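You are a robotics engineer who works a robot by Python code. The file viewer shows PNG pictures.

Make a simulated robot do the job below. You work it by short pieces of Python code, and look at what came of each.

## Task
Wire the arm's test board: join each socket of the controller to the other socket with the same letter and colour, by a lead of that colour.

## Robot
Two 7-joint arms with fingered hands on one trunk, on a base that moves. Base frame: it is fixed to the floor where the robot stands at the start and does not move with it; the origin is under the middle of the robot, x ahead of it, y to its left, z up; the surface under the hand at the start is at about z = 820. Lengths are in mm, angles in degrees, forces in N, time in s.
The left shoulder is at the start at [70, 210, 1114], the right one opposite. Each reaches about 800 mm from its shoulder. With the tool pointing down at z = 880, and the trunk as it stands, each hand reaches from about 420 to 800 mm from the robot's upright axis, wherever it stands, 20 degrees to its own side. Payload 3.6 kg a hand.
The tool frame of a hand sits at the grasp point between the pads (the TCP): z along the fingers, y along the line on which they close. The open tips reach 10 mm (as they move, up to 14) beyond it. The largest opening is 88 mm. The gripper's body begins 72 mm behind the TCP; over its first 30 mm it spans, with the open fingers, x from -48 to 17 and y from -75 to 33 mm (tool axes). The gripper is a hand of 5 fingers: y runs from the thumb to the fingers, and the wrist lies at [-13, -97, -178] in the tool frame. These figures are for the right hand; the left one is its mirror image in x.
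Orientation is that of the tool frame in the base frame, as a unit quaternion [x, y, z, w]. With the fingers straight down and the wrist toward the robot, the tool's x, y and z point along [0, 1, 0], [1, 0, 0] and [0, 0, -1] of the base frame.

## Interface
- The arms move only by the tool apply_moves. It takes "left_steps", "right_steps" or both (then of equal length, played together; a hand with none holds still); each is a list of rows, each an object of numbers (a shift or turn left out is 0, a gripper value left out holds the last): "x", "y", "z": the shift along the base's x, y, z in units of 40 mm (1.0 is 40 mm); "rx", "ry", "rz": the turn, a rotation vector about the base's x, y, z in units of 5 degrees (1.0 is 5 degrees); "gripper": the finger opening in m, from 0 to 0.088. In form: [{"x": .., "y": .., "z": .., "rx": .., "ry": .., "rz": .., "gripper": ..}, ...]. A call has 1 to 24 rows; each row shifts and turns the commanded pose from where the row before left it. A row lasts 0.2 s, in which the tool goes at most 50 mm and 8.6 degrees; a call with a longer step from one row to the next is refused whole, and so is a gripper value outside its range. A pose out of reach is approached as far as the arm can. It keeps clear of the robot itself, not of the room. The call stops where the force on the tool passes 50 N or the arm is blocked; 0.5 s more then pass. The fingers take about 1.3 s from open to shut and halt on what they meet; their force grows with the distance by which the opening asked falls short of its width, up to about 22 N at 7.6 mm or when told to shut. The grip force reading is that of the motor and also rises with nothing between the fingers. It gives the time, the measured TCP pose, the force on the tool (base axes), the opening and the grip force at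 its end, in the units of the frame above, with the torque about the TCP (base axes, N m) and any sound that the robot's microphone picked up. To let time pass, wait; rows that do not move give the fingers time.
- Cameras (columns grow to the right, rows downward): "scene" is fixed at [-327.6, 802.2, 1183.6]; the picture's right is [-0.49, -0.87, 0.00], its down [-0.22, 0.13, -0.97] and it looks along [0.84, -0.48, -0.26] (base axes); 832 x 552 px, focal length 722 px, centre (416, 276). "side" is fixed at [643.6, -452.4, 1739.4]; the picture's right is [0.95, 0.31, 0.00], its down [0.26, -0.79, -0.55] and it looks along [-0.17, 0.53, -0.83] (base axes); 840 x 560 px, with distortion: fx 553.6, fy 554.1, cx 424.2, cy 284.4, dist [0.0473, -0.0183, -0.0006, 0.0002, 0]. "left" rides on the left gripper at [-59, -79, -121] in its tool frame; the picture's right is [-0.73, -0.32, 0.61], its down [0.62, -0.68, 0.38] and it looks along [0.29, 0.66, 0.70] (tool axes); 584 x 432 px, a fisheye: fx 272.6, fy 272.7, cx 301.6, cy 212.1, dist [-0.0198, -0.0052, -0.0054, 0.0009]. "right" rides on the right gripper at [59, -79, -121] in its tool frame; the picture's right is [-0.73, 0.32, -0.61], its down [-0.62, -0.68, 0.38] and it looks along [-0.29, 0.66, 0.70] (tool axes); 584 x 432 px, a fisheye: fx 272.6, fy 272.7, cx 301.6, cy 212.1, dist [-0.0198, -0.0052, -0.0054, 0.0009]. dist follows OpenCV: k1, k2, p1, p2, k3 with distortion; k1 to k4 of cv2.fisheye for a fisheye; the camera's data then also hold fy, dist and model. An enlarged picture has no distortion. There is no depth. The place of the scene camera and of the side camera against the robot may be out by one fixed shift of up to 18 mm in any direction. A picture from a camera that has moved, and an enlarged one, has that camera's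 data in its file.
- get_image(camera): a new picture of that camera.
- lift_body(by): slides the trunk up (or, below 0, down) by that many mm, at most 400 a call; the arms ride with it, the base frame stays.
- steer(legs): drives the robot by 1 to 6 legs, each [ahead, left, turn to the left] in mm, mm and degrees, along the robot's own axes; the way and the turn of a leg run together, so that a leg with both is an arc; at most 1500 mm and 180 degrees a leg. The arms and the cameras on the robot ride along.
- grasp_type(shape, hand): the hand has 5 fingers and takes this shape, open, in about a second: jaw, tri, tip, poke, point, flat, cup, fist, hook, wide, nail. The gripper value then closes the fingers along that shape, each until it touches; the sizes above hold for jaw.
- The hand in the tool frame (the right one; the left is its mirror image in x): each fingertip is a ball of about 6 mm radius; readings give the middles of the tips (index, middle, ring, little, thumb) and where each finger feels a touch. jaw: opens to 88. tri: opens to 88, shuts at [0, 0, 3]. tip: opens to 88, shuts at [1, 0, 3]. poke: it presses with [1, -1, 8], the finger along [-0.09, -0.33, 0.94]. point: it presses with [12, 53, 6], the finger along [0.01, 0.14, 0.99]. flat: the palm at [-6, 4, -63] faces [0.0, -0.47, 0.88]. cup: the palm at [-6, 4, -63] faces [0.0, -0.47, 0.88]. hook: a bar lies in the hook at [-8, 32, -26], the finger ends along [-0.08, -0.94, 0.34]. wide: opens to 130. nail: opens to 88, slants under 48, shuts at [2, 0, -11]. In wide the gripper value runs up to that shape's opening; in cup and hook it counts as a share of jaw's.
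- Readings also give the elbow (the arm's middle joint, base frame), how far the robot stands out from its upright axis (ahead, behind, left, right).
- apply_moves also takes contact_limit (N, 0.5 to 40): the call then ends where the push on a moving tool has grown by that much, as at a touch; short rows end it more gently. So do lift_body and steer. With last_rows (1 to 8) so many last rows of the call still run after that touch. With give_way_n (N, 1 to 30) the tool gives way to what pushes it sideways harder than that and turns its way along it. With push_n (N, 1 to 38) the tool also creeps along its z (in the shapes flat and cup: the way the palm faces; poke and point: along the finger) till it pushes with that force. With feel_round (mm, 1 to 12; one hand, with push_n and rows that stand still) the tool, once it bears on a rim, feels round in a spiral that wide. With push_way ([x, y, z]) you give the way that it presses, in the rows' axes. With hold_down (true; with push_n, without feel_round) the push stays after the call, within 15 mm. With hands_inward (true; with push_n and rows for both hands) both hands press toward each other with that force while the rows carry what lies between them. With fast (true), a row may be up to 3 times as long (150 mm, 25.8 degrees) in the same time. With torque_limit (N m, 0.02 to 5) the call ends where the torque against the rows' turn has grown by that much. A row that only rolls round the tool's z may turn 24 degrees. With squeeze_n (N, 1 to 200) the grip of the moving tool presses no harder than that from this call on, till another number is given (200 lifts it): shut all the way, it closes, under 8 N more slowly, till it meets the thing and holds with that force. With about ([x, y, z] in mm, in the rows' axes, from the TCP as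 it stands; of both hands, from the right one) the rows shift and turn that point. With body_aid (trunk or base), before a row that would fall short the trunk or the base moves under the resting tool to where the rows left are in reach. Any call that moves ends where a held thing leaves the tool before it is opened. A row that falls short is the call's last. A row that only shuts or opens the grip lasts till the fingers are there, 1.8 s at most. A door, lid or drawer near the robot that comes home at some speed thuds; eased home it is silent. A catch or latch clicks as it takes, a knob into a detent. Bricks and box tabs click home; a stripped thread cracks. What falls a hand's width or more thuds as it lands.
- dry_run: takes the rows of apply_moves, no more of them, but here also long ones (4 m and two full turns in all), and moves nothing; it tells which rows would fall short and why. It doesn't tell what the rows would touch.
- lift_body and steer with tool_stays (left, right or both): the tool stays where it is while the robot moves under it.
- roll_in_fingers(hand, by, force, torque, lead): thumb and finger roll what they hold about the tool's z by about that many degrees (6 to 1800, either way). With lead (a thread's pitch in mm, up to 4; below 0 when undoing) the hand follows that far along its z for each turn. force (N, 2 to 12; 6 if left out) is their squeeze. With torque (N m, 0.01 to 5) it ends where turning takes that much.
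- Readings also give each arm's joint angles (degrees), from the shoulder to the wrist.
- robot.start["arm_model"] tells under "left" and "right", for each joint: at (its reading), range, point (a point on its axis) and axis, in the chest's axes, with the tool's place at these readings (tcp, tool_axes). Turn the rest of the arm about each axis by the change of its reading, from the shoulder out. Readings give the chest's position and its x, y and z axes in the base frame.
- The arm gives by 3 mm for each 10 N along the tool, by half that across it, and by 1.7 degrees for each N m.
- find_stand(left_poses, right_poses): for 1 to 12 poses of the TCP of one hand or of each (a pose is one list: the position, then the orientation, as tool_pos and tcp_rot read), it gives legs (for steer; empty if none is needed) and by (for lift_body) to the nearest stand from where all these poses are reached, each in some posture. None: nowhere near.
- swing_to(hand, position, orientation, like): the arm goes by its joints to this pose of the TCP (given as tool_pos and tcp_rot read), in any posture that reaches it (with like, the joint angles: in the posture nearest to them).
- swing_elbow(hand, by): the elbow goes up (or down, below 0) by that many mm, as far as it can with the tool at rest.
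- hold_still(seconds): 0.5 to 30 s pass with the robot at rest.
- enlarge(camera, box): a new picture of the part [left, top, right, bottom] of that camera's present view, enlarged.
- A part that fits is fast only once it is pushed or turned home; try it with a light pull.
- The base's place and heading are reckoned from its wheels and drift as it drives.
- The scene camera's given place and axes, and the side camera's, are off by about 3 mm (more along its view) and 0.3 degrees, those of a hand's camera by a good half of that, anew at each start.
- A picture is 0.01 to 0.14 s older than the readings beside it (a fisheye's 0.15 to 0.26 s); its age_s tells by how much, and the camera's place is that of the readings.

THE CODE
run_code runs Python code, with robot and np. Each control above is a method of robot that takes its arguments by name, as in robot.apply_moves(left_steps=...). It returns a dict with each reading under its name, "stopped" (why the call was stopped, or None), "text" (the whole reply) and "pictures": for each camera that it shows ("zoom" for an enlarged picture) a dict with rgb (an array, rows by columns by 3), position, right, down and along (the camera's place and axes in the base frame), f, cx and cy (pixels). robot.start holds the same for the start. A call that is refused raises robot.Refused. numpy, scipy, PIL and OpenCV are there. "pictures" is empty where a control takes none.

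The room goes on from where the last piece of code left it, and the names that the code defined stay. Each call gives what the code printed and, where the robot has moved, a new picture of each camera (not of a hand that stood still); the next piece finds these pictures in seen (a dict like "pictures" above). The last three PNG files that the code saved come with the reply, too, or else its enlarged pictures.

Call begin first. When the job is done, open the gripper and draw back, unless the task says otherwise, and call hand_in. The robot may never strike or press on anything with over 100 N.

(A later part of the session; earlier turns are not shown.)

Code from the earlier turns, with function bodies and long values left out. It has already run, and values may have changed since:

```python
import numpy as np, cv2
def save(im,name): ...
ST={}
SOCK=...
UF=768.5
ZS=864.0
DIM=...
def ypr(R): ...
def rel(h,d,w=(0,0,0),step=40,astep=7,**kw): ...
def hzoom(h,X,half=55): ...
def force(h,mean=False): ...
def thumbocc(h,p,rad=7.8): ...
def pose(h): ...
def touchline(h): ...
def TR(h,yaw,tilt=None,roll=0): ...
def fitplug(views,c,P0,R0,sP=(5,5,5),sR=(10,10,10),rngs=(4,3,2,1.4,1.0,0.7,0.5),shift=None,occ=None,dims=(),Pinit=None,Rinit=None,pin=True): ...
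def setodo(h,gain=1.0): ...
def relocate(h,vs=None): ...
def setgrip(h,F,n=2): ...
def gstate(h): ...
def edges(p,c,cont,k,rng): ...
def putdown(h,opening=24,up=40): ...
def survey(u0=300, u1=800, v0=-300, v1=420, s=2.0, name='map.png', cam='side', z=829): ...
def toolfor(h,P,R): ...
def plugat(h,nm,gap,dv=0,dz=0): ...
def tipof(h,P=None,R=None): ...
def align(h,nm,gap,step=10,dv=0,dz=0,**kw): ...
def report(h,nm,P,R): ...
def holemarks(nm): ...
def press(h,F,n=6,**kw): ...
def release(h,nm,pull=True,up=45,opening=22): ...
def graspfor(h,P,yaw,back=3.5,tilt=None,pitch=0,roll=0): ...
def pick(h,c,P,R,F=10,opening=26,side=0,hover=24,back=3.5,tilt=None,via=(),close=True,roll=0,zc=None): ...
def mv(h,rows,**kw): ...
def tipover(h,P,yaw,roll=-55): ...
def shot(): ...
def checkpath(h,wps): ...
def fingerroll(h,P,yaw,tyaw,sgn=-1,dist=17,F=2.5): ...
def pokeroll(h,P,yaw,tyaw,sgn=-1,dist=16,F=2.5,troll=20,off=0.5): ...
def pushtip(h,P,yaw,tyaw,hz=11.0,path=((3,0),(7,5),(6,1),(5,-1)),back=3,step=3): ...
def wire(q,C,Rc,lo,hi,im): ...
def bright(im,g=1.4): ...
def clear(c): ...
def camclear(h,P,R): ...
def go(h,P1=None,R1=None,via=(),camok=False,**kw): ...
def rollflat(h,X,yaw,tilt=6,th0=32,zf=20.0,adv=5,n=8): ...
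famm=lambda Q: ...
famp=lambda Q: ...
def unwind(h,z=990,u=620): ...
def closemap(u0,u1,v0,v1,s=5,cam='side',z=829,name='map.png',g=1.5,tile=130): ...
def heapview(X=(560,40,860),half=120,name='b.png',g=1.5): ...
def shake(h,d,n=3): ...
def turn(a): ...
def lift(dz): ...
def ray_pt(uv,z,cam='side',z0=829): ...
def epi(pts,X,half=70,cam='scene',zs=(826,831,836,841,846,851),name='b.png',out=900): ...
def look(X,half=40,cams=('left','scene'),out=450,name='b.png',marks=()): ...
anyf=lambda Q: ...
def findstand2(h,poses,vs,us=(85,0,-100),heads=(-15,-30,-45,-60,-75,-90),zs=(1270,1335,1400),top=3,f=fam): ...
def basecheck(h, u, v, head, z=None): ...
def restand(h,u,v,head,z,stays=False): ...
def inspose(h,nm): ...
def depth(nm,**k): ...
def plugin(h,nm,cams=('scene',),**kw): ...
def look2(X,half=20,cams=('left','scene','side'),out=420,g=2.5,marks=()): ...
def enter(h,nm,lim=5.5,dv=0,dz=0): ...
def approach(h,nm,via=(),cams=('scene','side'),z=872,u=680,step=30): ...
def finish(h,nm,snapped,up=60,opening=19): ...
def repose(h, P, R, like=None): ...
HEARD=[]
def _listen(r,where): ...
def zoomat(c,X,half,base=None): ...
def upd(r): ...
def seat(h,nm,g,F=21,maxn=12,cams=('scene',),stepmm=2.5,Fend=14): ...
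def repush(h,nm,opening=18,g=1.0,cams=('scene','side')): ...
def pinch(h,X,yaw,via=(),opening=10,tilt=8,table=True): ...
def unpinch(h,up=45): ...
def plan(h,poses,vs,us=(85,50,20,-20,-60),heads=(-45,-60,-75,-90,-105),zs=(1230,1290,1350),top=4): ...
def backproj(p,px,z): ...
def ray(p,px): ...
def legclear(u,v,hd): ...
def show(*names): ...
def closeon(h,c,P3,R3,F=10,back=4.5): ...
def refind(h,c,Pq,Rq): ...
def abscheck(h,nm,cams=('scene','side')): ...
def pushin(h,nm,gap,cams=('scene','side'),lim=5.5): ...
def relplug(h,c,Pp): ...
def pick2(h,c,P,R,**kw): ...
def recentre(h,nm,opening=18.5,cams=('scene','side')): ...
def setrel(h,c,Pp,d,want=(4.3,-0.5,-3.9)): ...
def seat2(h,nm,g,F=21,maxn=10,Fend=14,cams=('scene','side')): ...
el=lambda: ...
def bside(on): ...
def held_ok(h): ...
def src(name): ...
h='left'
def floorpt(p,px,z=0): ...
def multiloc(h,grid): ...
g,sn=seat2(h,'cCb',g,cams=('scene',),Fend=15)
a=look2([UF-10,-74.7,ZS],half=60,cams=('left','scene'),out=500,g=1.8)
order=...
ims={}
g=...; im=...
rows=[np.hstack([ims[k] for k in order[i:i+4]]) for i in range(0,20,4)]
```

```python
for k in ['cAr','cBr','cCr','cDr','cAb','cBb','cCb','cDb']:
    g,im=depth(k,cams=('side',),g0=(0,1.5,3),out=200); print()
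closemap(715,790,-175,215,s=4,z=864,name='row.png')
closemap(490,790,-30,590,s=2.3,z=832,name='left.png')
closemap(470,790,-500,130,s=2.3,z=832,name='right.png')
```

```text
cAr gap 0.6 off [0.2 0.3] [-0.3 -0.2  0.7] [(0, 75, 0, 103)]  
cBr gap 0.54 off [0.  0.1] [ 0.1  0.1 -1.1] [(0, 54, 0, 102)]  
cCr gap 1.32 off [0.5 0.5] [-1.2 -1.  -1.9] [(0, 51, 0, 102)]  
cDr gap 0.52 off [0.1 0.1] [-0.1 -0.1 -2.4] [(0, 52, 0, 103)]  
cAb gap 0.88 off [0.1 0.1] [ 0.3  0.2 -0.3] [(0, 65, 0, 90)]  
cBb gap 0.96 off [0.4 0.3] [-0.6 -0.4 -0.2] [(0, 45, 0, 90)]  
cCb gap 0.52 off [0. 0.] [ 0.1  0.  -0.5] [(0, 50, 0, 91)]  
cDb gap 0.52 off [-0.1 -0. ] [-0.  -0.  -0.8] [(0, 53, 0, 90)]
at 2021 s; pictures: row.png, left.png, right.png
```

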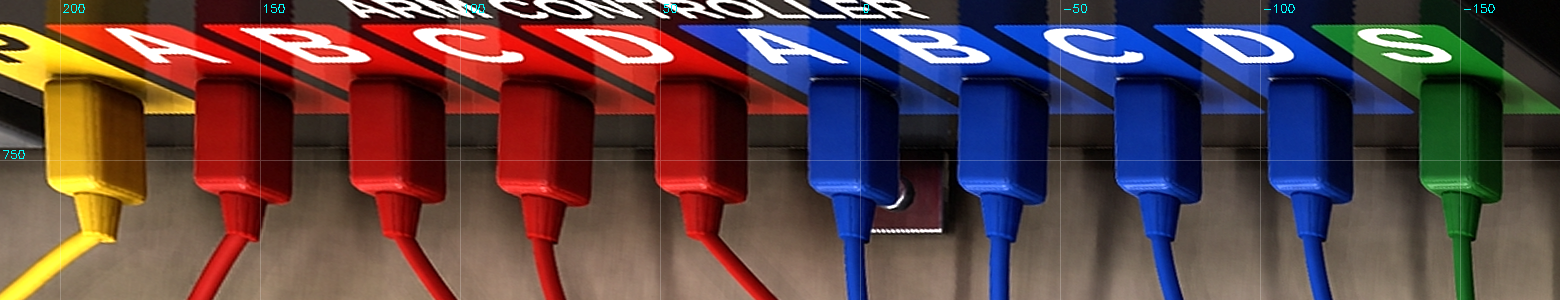

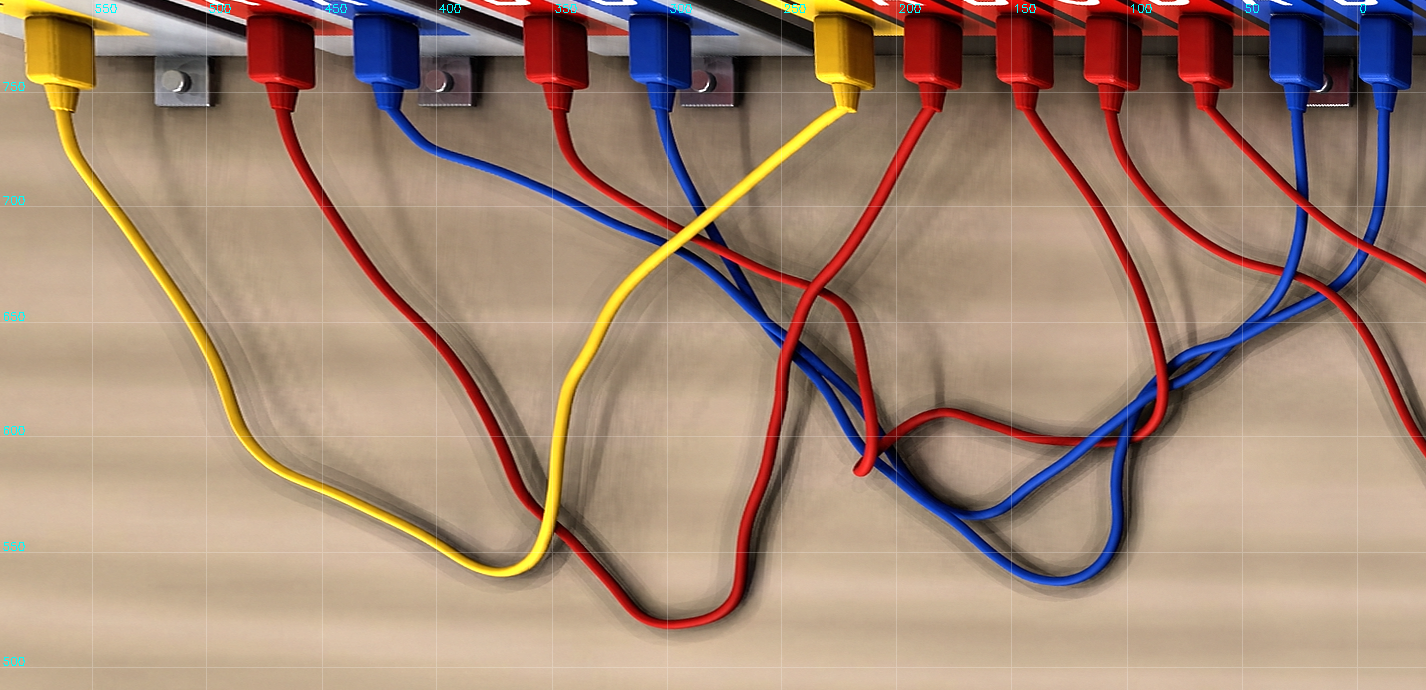

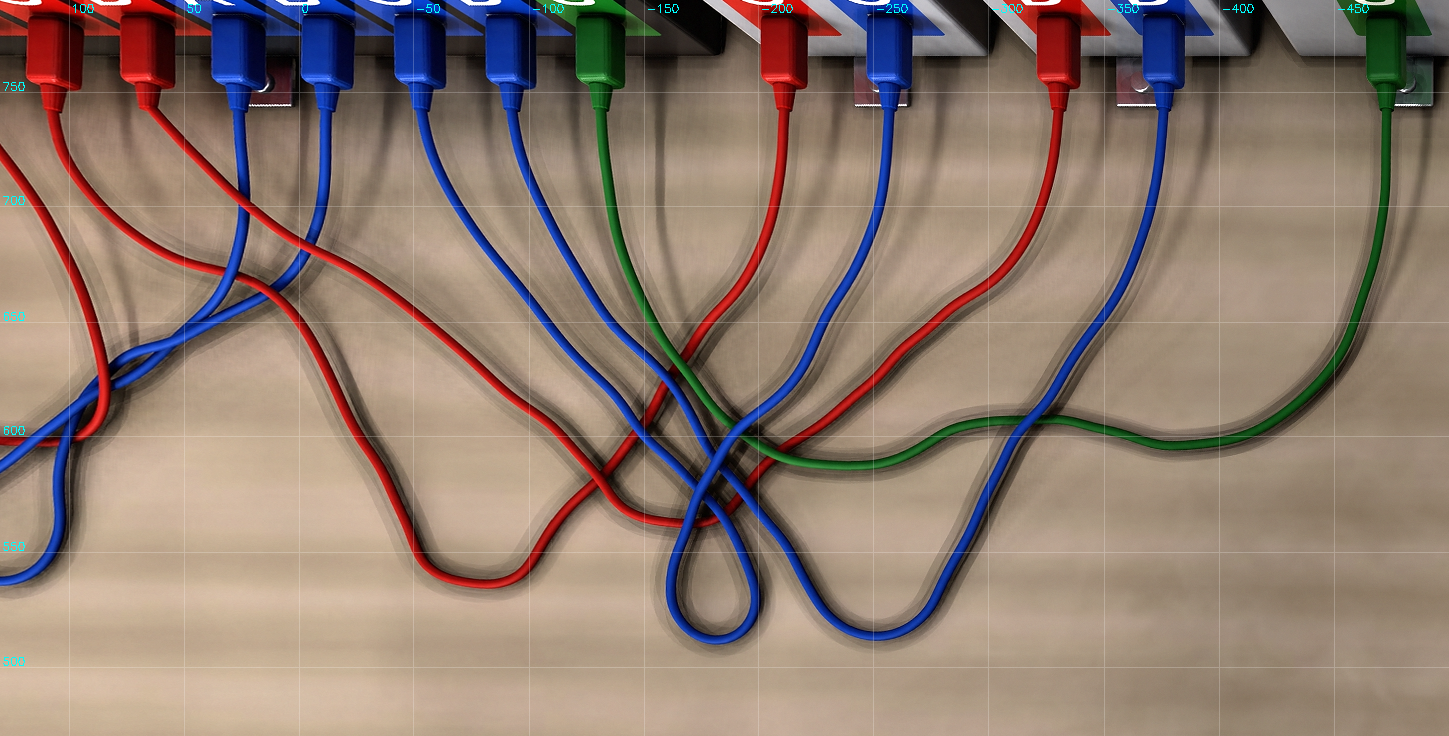

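```python
a=look2([620,215,830],half=75,cams=('scene','side'),out=700,g=1.8)
b=look2([620,60,830],half=75,cams=('scene','side'),out=700,g=1.8)
save(np.vstack([a,b]),'trace.png')
print(DIM)
print(plan(h,inspose(h,'cCr')+inspose(h,'cBb'),vs=(-240,-200,-160,-120,-80),us=(60,45),heads=(-68,-75,-82,-90),zs=(1232,),top=6))
```

```text
{'b': {'L': 27.4, 'W': 14.6, 'H': 13.2, 'r': 2.5, 'Lp': 13, 'pw': 11.5, 'ph': 8.7}, 'r': {'L': 27.4, 'W': 14.6, 'H': 13.2, 'r': 2.5, 'Lp': 9.5, 'pr': 2.75}, 'y': {'L': 27.4, 'W': 13.2, 'H': 14.6, 'r': 2.5, 'Lp': 9.5, 'pr': 2.75}, 'g': {'L': 27.4, 'W': 14.6, 'H': 13.2, 'r': 2.5, 'Lp': 13.9, 'pr': 1.75}}
[(32.7, 60, -80, -90, 1232), (32.7, 60, -160, -82, 1232), (32.4, 45, -120, -68, 1232), (32.3, 45, -80, -90, 1232), (31.9, 60, -240, -68, 1232), (31.7, 60, -240, -75, 1232)]
(60, -80, -90, 1232)
at 2021 s; pictures: trace.png
```

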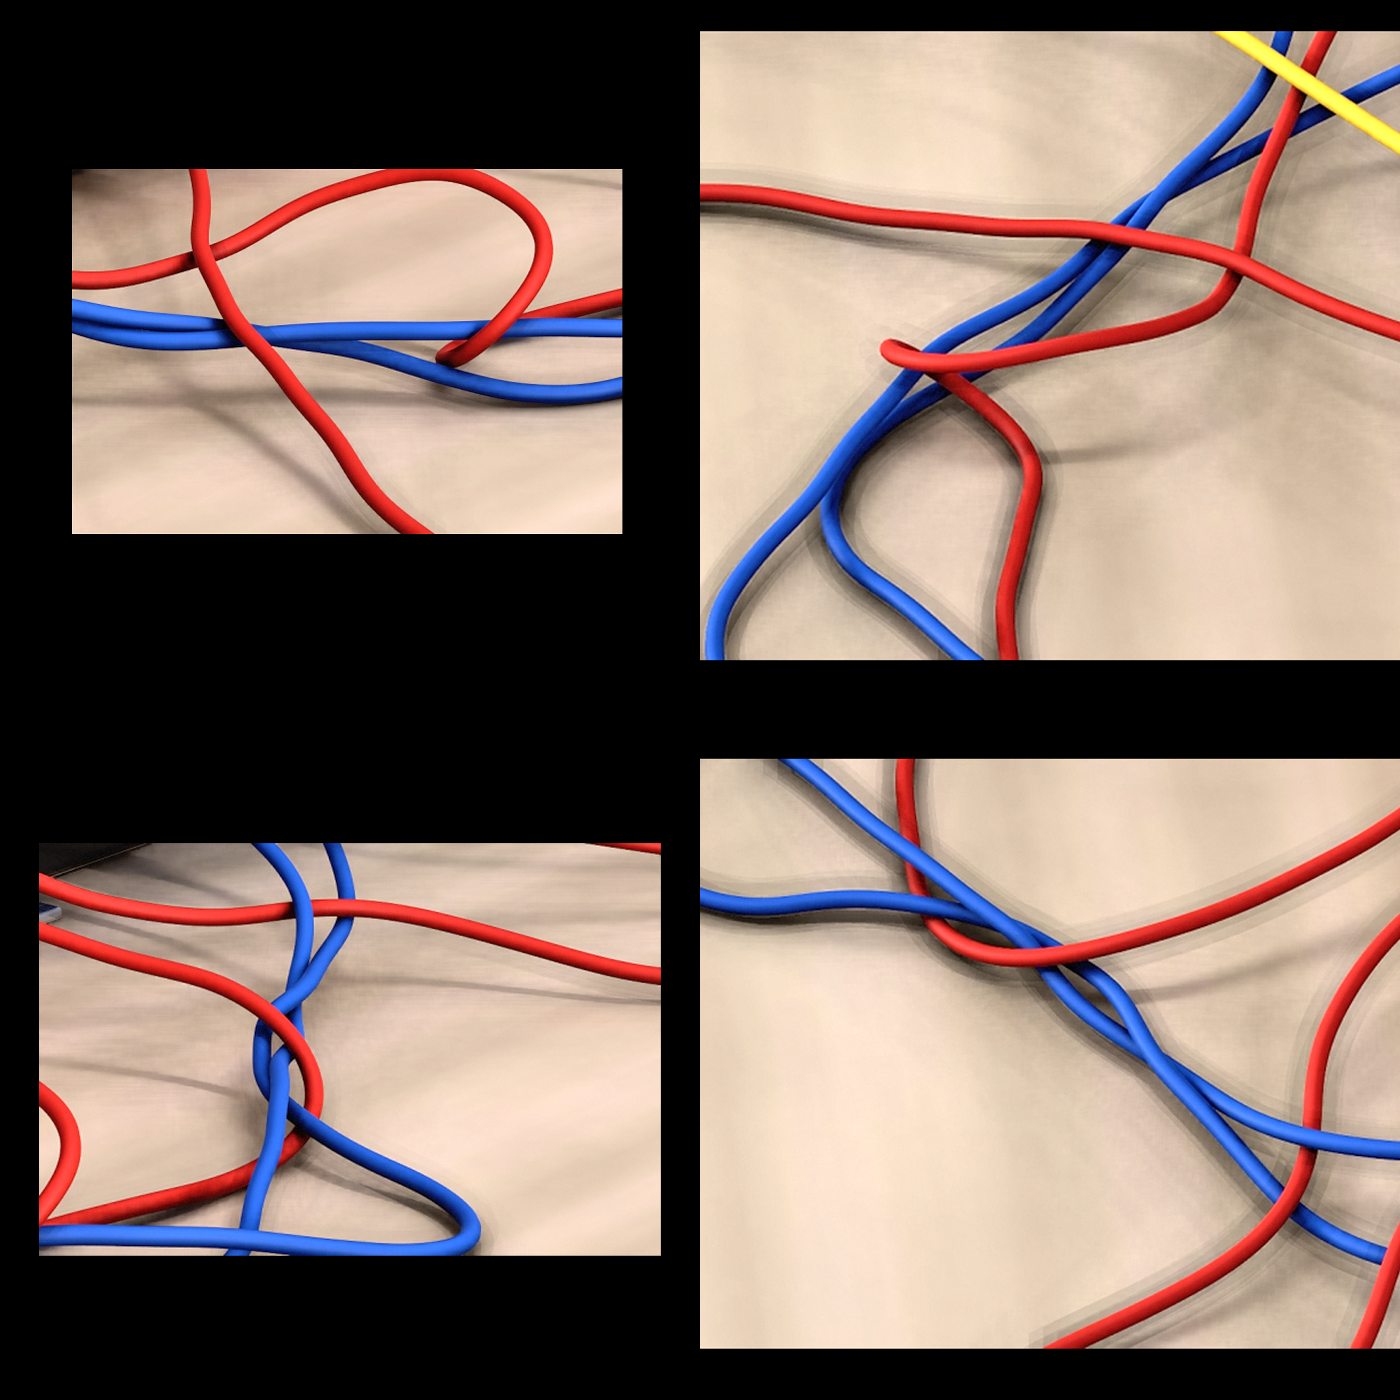

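```python
restand(h,50,-140,-82,1232)
go(h,[660,77,930],TR(h,0),step=20,q=True); relocate(h)
go(h,[685,77,902],TR(h,0),step=15,q=True); relocate(h)
for k in ('cBr','cCr','cDr'):
    Pk=np.array([UF-0.5-13.7,SOCK[k][0],ZS]); p=hzoom(h,Pk,50)
    P3,R3,inf=fitplug([p],'r',Pk,np.eye(3),sP=(3,1,0.2),sR=(2,2,2),shift=[0.01],occ=[thumbocc(h,p)],rngs=(4,3,2,1.2,.7,.5))
    print(k,(P3-Pk).round(2),ypr(R3).round(1),inf['n'])
a=look2([UF-10,77,ZS],half=55,cams=('left','scene'),out=550,g=1.8); save(a,'chk.png'); gstate(h); print(np.round(ST[h+'_joint angles']))
```

```text
drive None [  50.1 -139.1  -81.8]
trunk None 1229.5
stand [  50. -139.  -82. 1232.] hand [ 583.    0. 1006.]
locate [-0.3   7.24  0.16  0.   -0.01  0.16] {'n': 135, 'tot': 379, 'med': 0.114, 'labs': ['cAb', 'cAr', 'cBb', 'cBr', 'cCb', 'cCr', 'cDr', 'cP'], 'sd': array([0.13, 0.15, 0.22, 0.09, 0.1 , 0.03])}
locate [-0.68  0.44  1.33  0.09  0.06 -0.17] {'n': 149, 'tot': 352, 'med': 0.059, 'labs': ['cAb', 'cAr', 'cBb', 'cBr', 'cCb', 'cCr', 'cDr', 'cP'], 'sd': array([0.08, 0.1 , 0.2 , 0.09, 0.08, 0.03])}
cBr [-0.13 -0.12  0.04] [ 0.1 -0.2 -0.8] [(0, 56, 0, 104)]
cCr [-0.58  1.1   0.08] [-1.8 -1.  -2.3] [(0, 63, 0, 104)]
cDr [-0.09 -0.21  0.04] [ 0.5 -0.  -3.7] [(0, 71, 0, 101)]
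t 2028.0 w 16.4 F 0.1 [[-7.9, 13.8, 3.1], [8.1, 15.5, 3.7], [0.2, -16.1, 2.8]] []
[140.  68.  94. 100.   5.  -2. -92.]
at 2028 s; pictures: scene, right, left, side, chk.png
```

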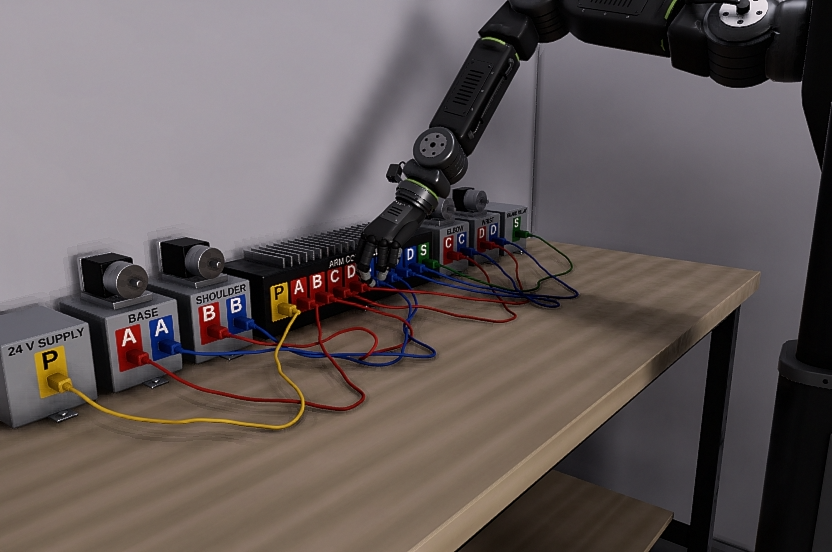

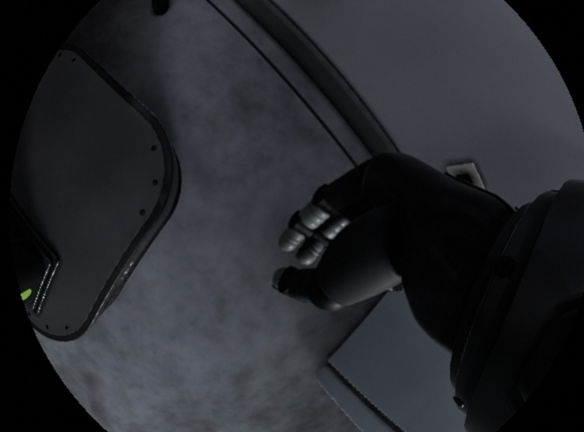

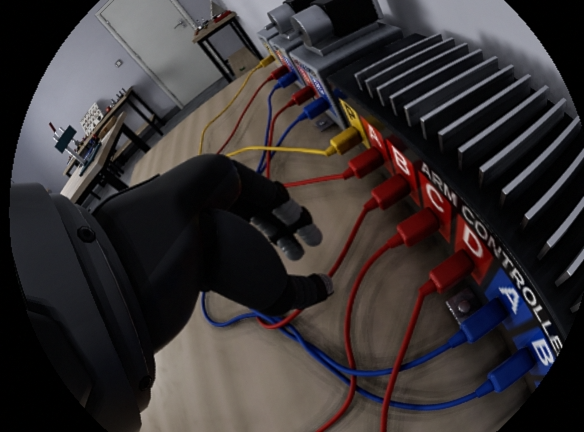

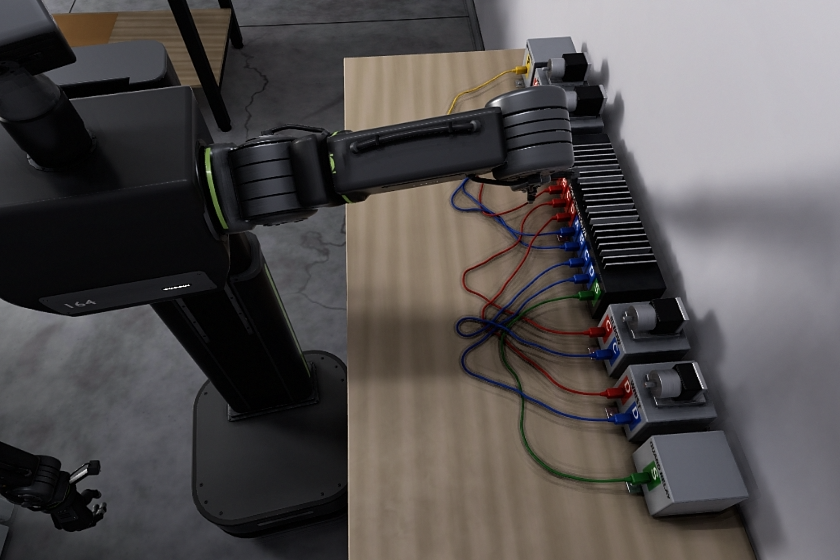

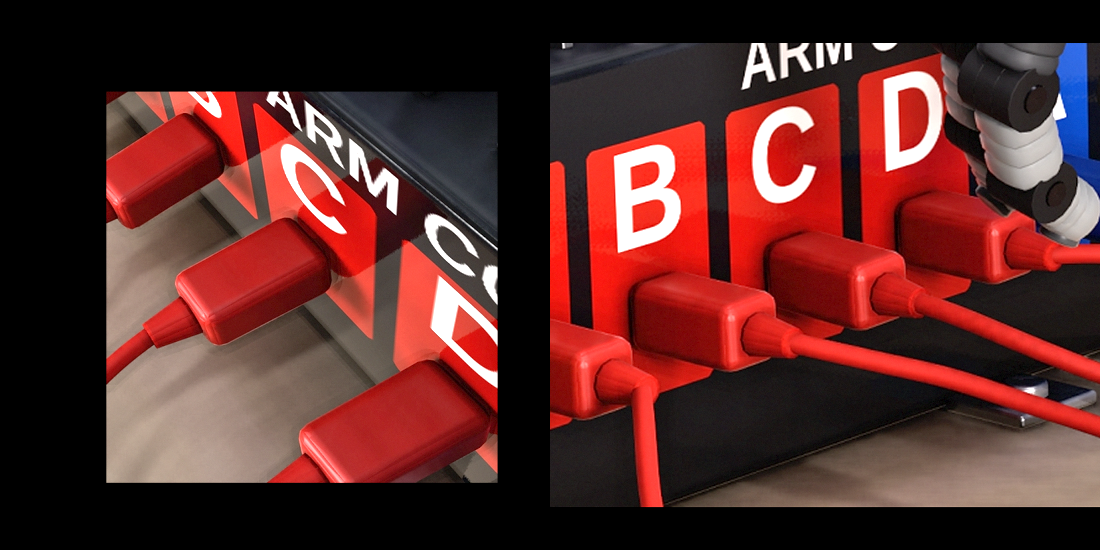

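```python
nm='cCr'; v=SOCK[nm][0]; Pp=np.array([UF-1.1-13.7,v+0.6,ZS])
G=Pp+np.array([-5.0,0.3,4.8])
go(h,G+[-8,0,24],TR(h,0),step=12,q=True,camok=True,contact_limit=3)
d=relplug(h,'r',Pp); print('err',(pose(h)[0]+d-Pp).round(1))
r=go(h,G+[-3,0,8],TR(h,0),step=3,q=True,camok=True,contact_limit=3,check=False); print(r['stopped'])
if not r['stopped']:
    r=go(h,G+[-3,0,0.5],TR(h,0),step=2,q=True,camok=True,contact_limit=3,check=False); print(r['stopped'])
d=relplug(h,'r',Pp)
save(look2([UF-14,v,ZS],half=35,cams=('left','scene'),out=400,g=1.8),'b.png')
```

```text
plug rel hand [ 14.2  -0.8 -25.7] [-2.  -0.5 -1.2] [(0, 71, 0, 80)] [-0.2  1.1  0. ]
err [ 0.8 -0.5  3.1]
None
STOPPED: stopped in row 4 (left hand): touch
go left [742.7  78.2 873. ] err [ 3.   0.  -3.7] [-0.2 -0.  -0.1] q [122  75 111  81   1   9 -85] F [-1.9 -1.7  0.5]
stopped in row 4 (left hand): the force on the tool changed by as much as was asked; the commanded pose now lies on the row's line, as far along as the tool got
plug rel hand [ 9.2 -0.6 -4.9] [-0.8 -0.3 -0.3] [(0, 47, 0, 93)] [-1.9 -1.7  0.5]
at 2034 s; pictures: scene, left, side, fit.png, b.png
```

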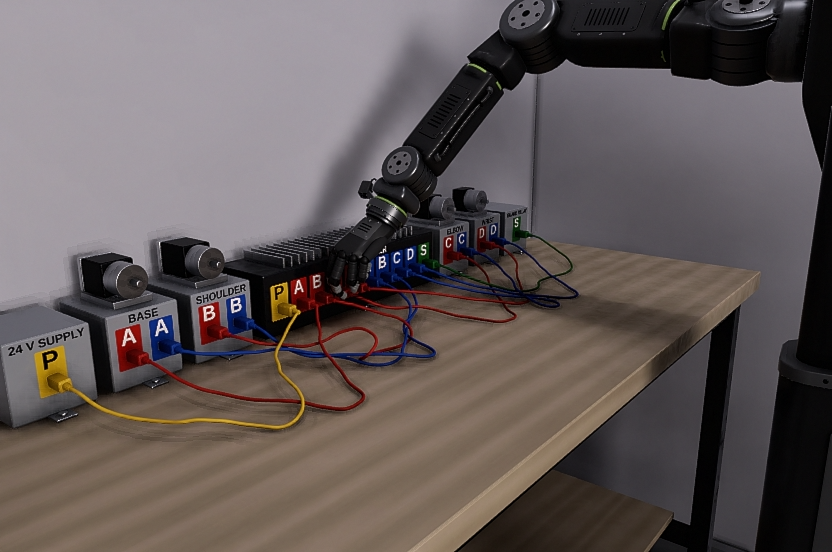

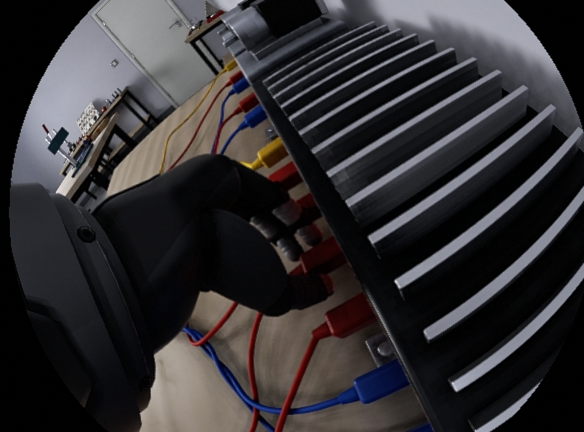

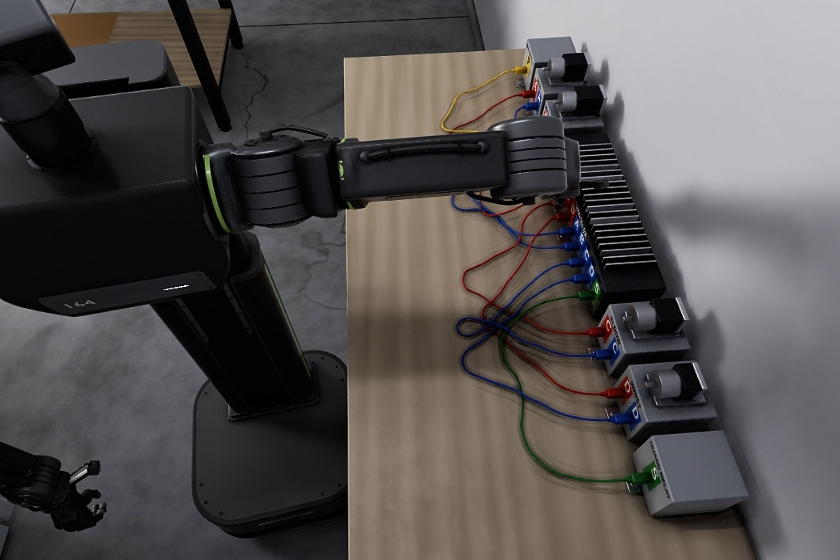

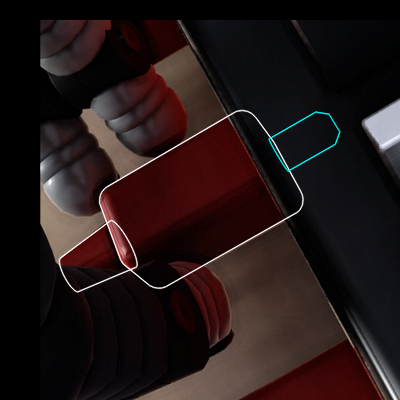

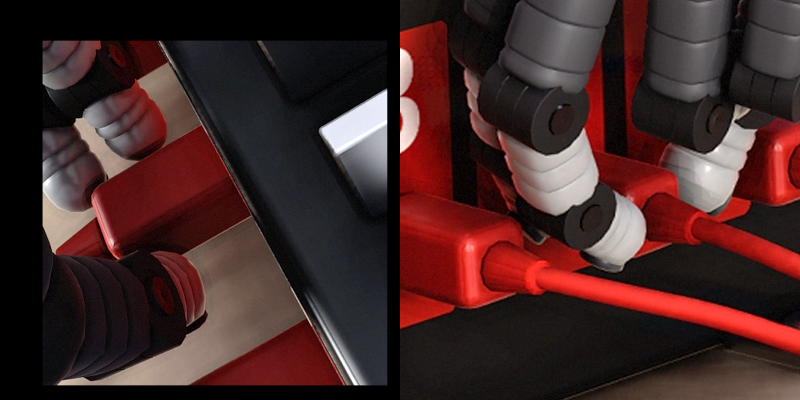

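```python
rel(h,[0,-1.1,1.0],step=1); print(force(h).round(1),touchline(h))
r=rel(h,[4.2,0,0],step=1,contact_limit=3); print(r['stopped'],force(h).round(1),touchline(h))
d=relplug(h,'r',Pp)
save(look2([UF-14,v,ZS],half=35,cams=('left','scene'),out=400,g=1.8),'b.png')
```

```text
[-1.4 -1.7  0.6] ['left_touch: [-, [4.7, 32.3, -1.6], -, -, -]']
None [-0.1 -1.9  1.2] ['left_touch: [-, [7.3, 33.2, -2.2], -, -, -]']
plug rel hand [ 4.3  1.1 -6.8] [-1.1 -0.3 -0.2] [(0, 37, 0, 87)] [-0.1 -1.9  1.2]
at 2036 s; pictures: scene, left, side, fit.png, b.png
```

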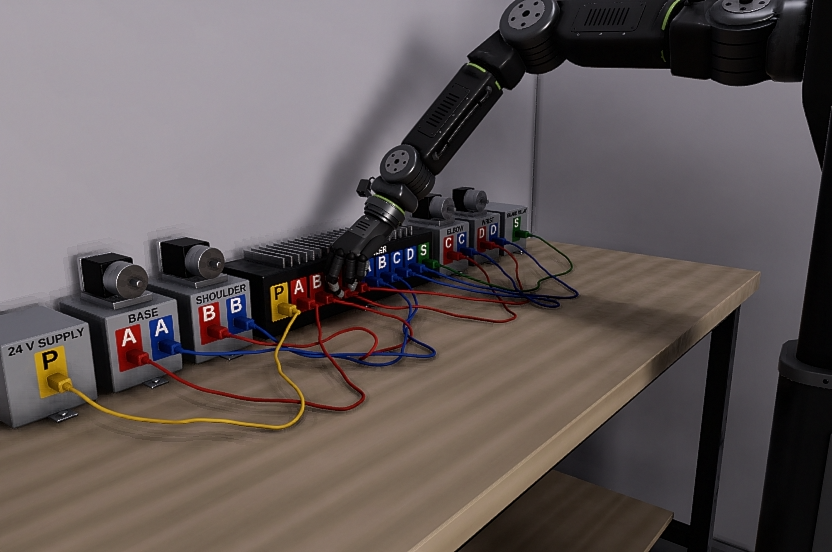

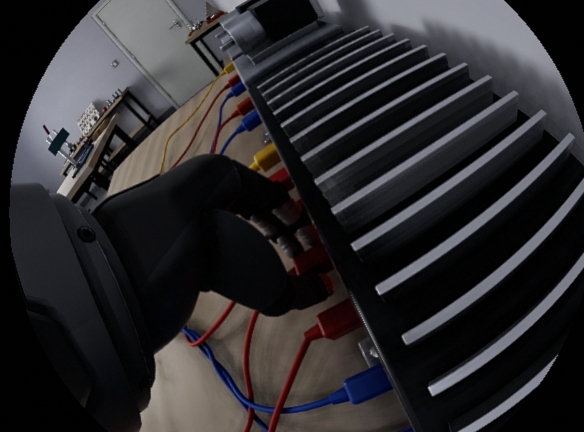

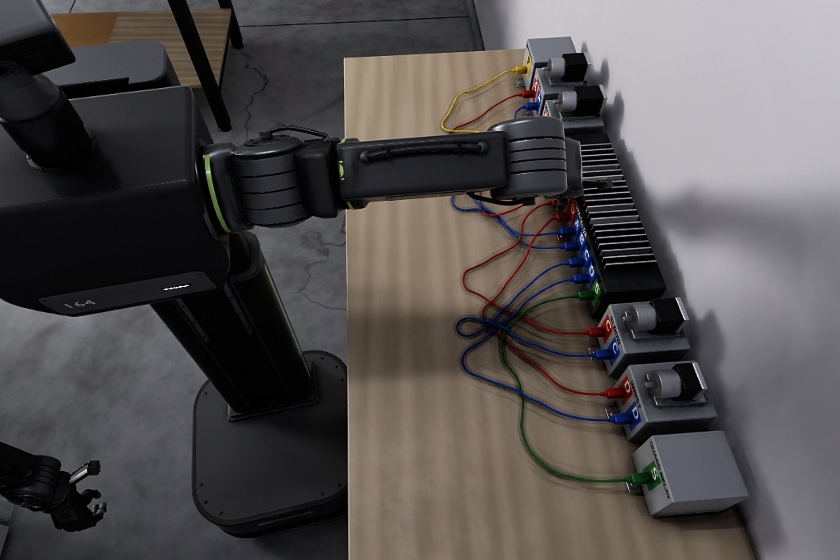

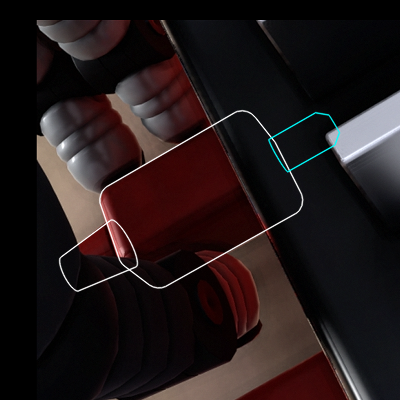

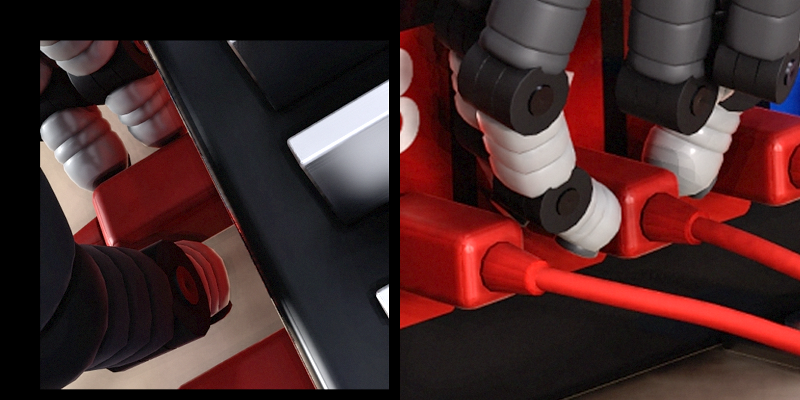

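```python
mv(h,[{'gripper':0.0135},{'gripper':0.0135}]); gstate(h); print(force(h).round(1))
rel(h,[-0.3,0.8,-1.6],step=1,contact_limit=3); print(force(h).round(1),touchline(h))
d=relplug(h,'r',Pp)
g,sn2=seat2(h,nm,1.2,cams=('scene',),maxn=5); print(g,sn2,HEARD[-2:]); gstate(h); print(force(h))
```

```text
t 2037.8 w 14.0 F 3.4 [[-6.5, 13.5, 3.1], [8.4, 13.2, 3.1], [0.2, -10.6, 1.9]] ['[[-7.5, 8.7, 3.0], [8.3, 7.9, 3.6], -, -, [-0.5, -5.5, 1.7]]']
[-0.3  0.4  0.2]
[ 0.6  1.3 -0.3] ['left_touch: [[-7.7, 10.0, 2.9], [7.2, 8.0, 3.3], -, -, [-0.4, -7.4, 1.6]]']
plug rel hand [ 2.7  1.1 -6. ] [ 1.9  0.6 -0. ] [(0, 27, 0, 73)] [ 0.6  1.3 -0.3]
cCr gap 1.23 off [ 0.1 -0.2] [-0.7  1.6 -8. ] [(0, 34, 0, 88)]     F [-1.4  0.6 -0.8]
cCr gap 0.8 off [ 0.1 -0.1] [-0.4  1.5 -7.7] [(0, 34, 0, 88)]     F [-4.2  0.3 -0.4]
cCr gap 0.61 off [0. 0.] [-0.4  1.  -8.1] [(0, 33, 0, 88)]     F [-8.   1.6  0.5]
cCr gap 0.2 off [-0.1  0.2] [ 0.   0.  -8.4] [(0, 32, 0, 88)]     F [-11.1  -0.1   0.2]
cCr gap 0.17 off [-0.   0.1] [-0.2  0.6 -8.1] [(0, 33, 0, 88)]     F [-12.2   0.4   0. ]
0.1715181866858302 False [(1909.0, 'move', 'heard: snap'), (1999.5, 'move', 'heard: snap')]
t 2044.7 w 10.2 F 21.1 [[-5.6, 10.7, 3.0], [7.3, 11.9, 2.2], [2.3, -10.3, 2.3]] ['[[-5.5, 7.5, 2.4], [6.6, 8.1, 1.3], -, -, [1.8, -7.1, 1.9]]']
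[-12.2    0.42   0.  ]
at 2045 s; pictures: scene, left, side, fit.png, seat.png
```

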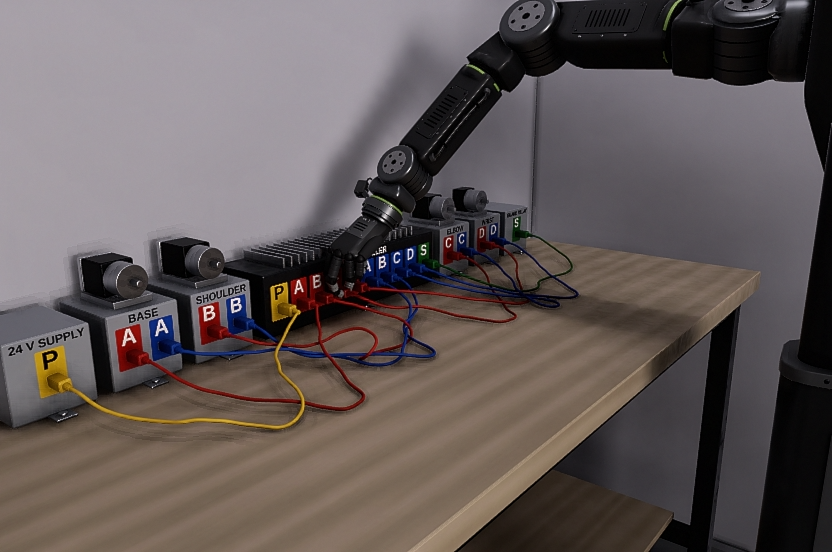

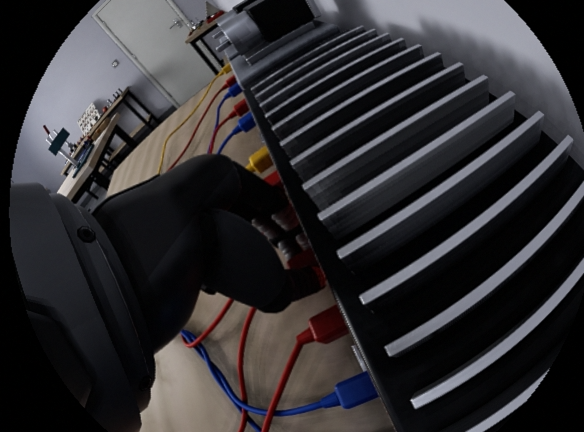

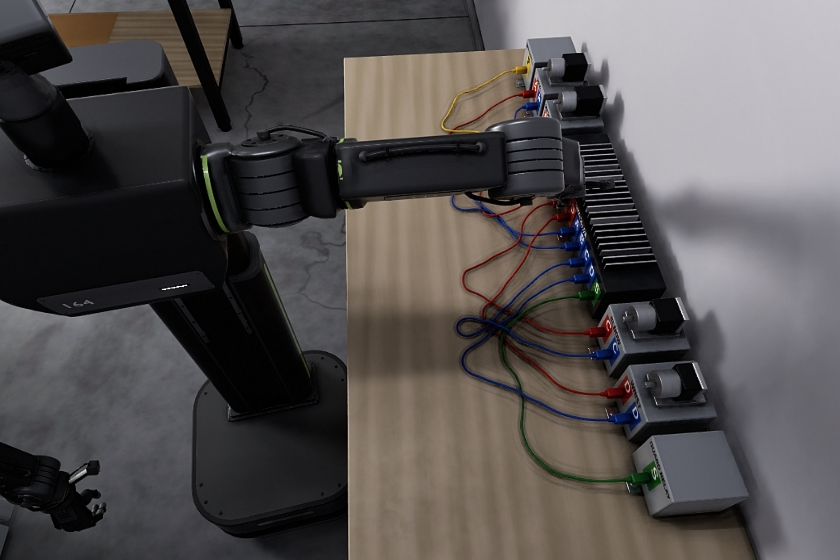

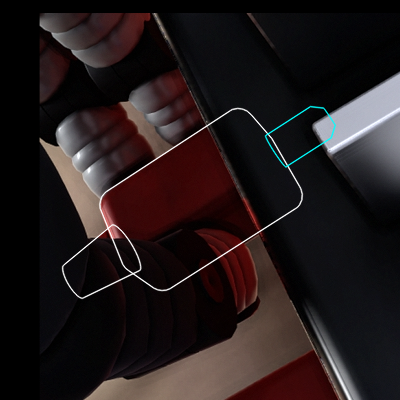

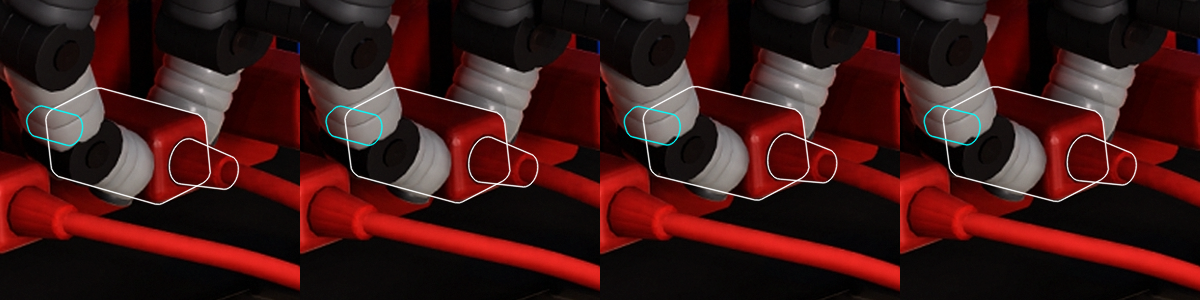

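```python
g=finish(h,'cCr',True); print(g,pose(h)[0])
go(h,[560,60,1000],TR(h,15),step=25,q=True)
restand(h,-160,-140,-85,1290)
robot.hold_still(seconds=5)
for k in order:
    g,im=depth(k,cams=('side',),g0=(0,1.5,3),out=200); print(); ims[k]=im
closemap(715,790,-175,215,s=4,z=864,name='row.png'); print(HEARD[-3:])
```

```text
cCr gap 0.69 off [ 0.1 -0. ] [ 0.1 -0.  -2.9] [(0, 17, 0, 90), (1, 50, 0, 101)]
0.6867402410744035 [691.88  75.51 934.81]
trunk None 1283.3
drive None [-150.9 -143.5  -85.4]
stand [-151. -143.  -85. 1290.] hand [ 369.   27. 1051.]
dP gap 0.61 off [-0.1 -0.2] [ 0.9  1.1 -9.8] [(0, 62, 0, 96)]  
dAr gap 0.7 off [-0. -0.] [0.7 0.8 3.3] [(0, 72, 0, 101)]  
dAb gap 0.45 off [-0.1 -0.2] [0.7 0.8 0.9] [(0, 77, 0, 89)]  
dBr gap 0.65 off [-0.2 -0.2] [1.  1.1 1.9] [(0, 67, 0, 101)]  
dBb gap 0.49 off [-0. -0.] [0.5 0.5 0.4] [(0, 76, 0, 89)]  
cP gap 0.6 off [-0.1 -0. ] [ 1.2  1.2 -1.8] [(0, 46, 0, 97)]  
cAr gap 0.64 off [0.2 0.2] [-0.3 -0.2 -0.2] [(0, 74, 0, 102)]  
cBr gap 1.21 off [0.5 0.5] [-1.4 -1.2 -2. ] [(0, 63, 0, 102)]  
cCr gap 0.64 off [0.1 0.1] [-0.1 -0.1 -1.9] [(0, 53, 0, 102)]  
cDr gap 0.61 off [0.1 0.1] [-0.1 -0.1 -1.2] [(0, 51, 0, 103)]  
cAb gap 0.93 off [0.  0.1] [ 0.2  0.2 -0.3] [(0, 64, 0, 90)]  
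cBb gap 1.01 off [0.3 0.2] [-0.6 -0.3 -0.2] [(0, 46, 0, 90)]  
cCb gap 0.58 off [-0.  0.] [ 0.1  0.  -0.5] [(0, 51, 0, 91)]  
cDb gap 0.58 off [-0.1 -0. ] [-0.  -0.  -0.8] [(0, 55, 0, 90)]  
cS gap 0.43 off [0.2 0.1] [-0.1  0.  -4.9] [(0, 69, 0, 104)]  
dCr gap 0.58 off [0.1 0.1] [-0.2 -0.1 -5.2] [(0, 66, 0, 101)]  
dCb gap 0.42 off [0.1 0.1] [-0.5 -0.3 -0.6] [(0, 68, 0, 89)]  
dDr gap 0.37 off [0.1 0. ] [-0.2 -0.1 -3.3] [(0, 66, 0, 101)]  
dDb gap 0.42 off [0. 0.] [-0.2  0.  -0.9] [(0, 63, 0, 89)]  
dS gap 0.54 off [-0.1 -0. ] [ 0.7  0.2 -3.4] [(0, 61, 0, 103)]  
[(1789.4, 'move', 'heard: snap'), (1909.0, 'move', 'heard: snap'), (1999.5, 'move', 'heard: snap')]
at 2063 s; pictures: scene, right, left, side, done.png, row.png
```

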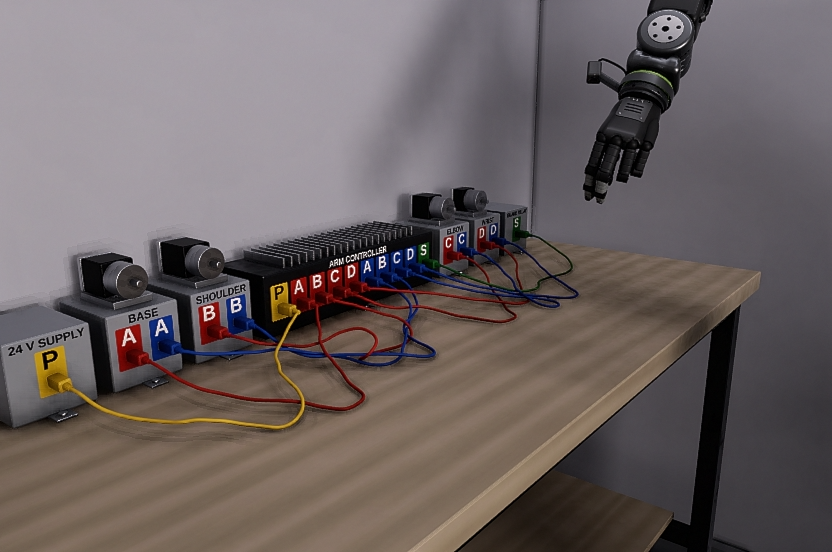

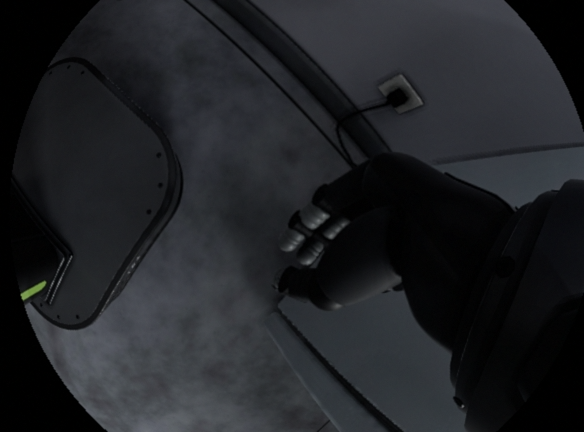

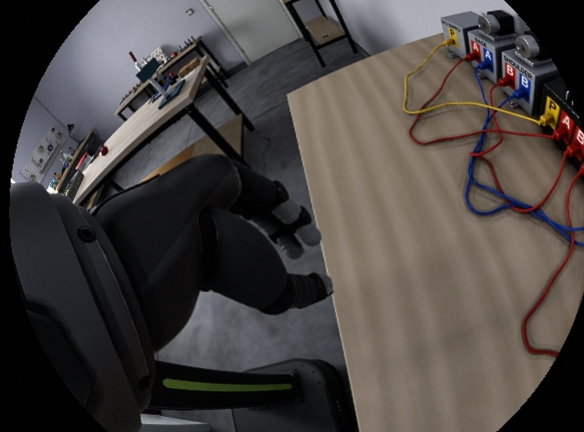

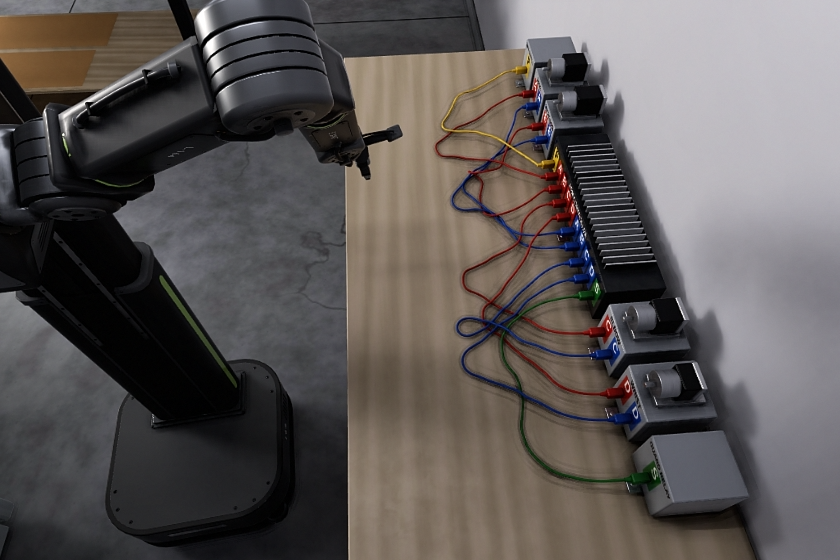

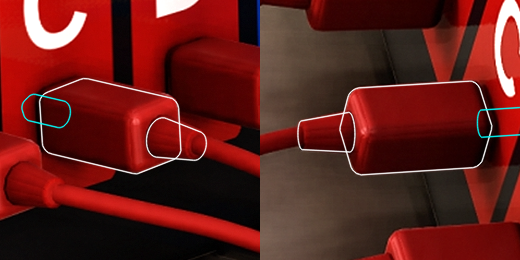

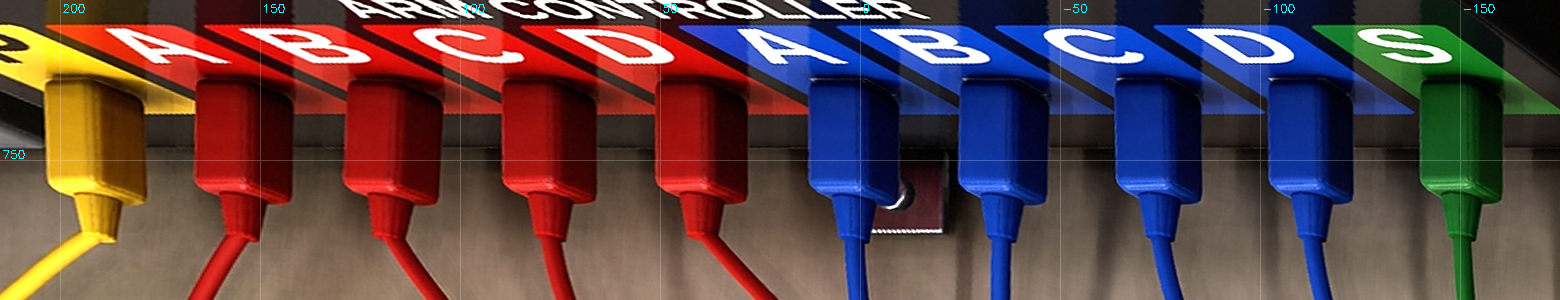

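```python
def straddle(h,nm,gap,dv=0.0,roll=9):
    c=SOCK[nm][1]; v=SOCK[nm][0]; Pp=np.array([UF-gap-13.7,v+dv,ZS]); Rr=TR(h,0,roll=roll)
    go(h,[685,v,902],TR(h,0),step=15,q=True); relocate(h)
    G=Pp+np.array([-5.0,0,4.8])
    go(h,G+[-8,0,24],Rr,step=12,astep=3,q=True,camok=True,contact_limit=3)
    d=relplug(h,c,Pp)
    e=d-np.array([8,0,-14]); assert np.linalg.norm(e-[5,0,-14.8])<7,e
    r=rel(h,e,step=3,contact_limit=2); assert not r['stopped']
    d=relplug(h,c,Pp)
    e=d-np.array([5.6,0,-5.4]); assert np.linalg.norm(e-[2.4,0,-8.6])<4,e
    r=rel(h,e,step=1.5,contact_limit=2); print(r['stopped'],force(h).round(1),touchline(h))
    d=relplug(h,c,Pp); gstate(h)
    save(look2([UF-14,v,ZS],half=35,cams=('left','scene'),out=400,g=1.8),'b.png'); return Pp,d
print('finger side z',(TR(h,0,roll=9)@np.array([0,30,0]))[2])
restand(h,50,-125,-82,1232)
go(h,[660,115,930],TR(h,0),step=20,q=True); relocate(h)
Pp,d=straddle(h,'cBr',1.1,dv=0.7)
```

```text
finger side z 4.693033951206927
drive None [  45.5 -120.2  -82.2]
trunk None 1225.7
stand [  45. -120.  -82. 1232.] hand [557.  73. 995.]
locate [-1.99  0.21 -2.98 -0.24 -0.03  0.47] {'n': 113, 'tot': 366, 'med': 0.189, 'labs': ['cAb', 'cAr', 'cBb', 'cBr', 'cCr', 'cDr', 'cP', 'dBb'], 'sd': array([0.13, 0.17, 0.25, 0.1 , 0.1 , 0.04])}
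locate [ 0.35  0.04  0.22  0.04 -0.12 -0.27] {'n': 144, 'tot': 331, 'med': 0.079, 'labs': ['cAb', 'cAr', 'cBb', 'cBr', 'cCr', 'cDr', 'cP', 'dBb'], 'sd': array([0.07, 0.11, 0.19, 0.1 , 0.08, 0.03])}
plug rel hand [ 11.9   0.6 -26.8] [-1.8 -0.6 -0.1] [(0, 65, 1, 77)] [-0.1 -0.3 -0.2]
plug rel hand [  9.2  -0.1 -16.1] [-2.1 -0.7 -0.1] [(0, 46, 0, 77)] [ 0.1  0.6 -0.8]
None [ 0.5 -0.2 -0.1] []
plug rel hand [ 5.2  0.6 -5.8] [-2.4 -0.9 -0.1] [(0, 32, 0, 80)] [ 0.5 -0.2 -0.1]
t 2076.3 w 17.2 F 0.0 [[-6.6, 15.8, 2.8], [7.1, 14.2, 3.0], [-0.3, -15.4, 3.7]] []
at 2076 s; pictures: scene, right, left, side, fit.png, b.png
```

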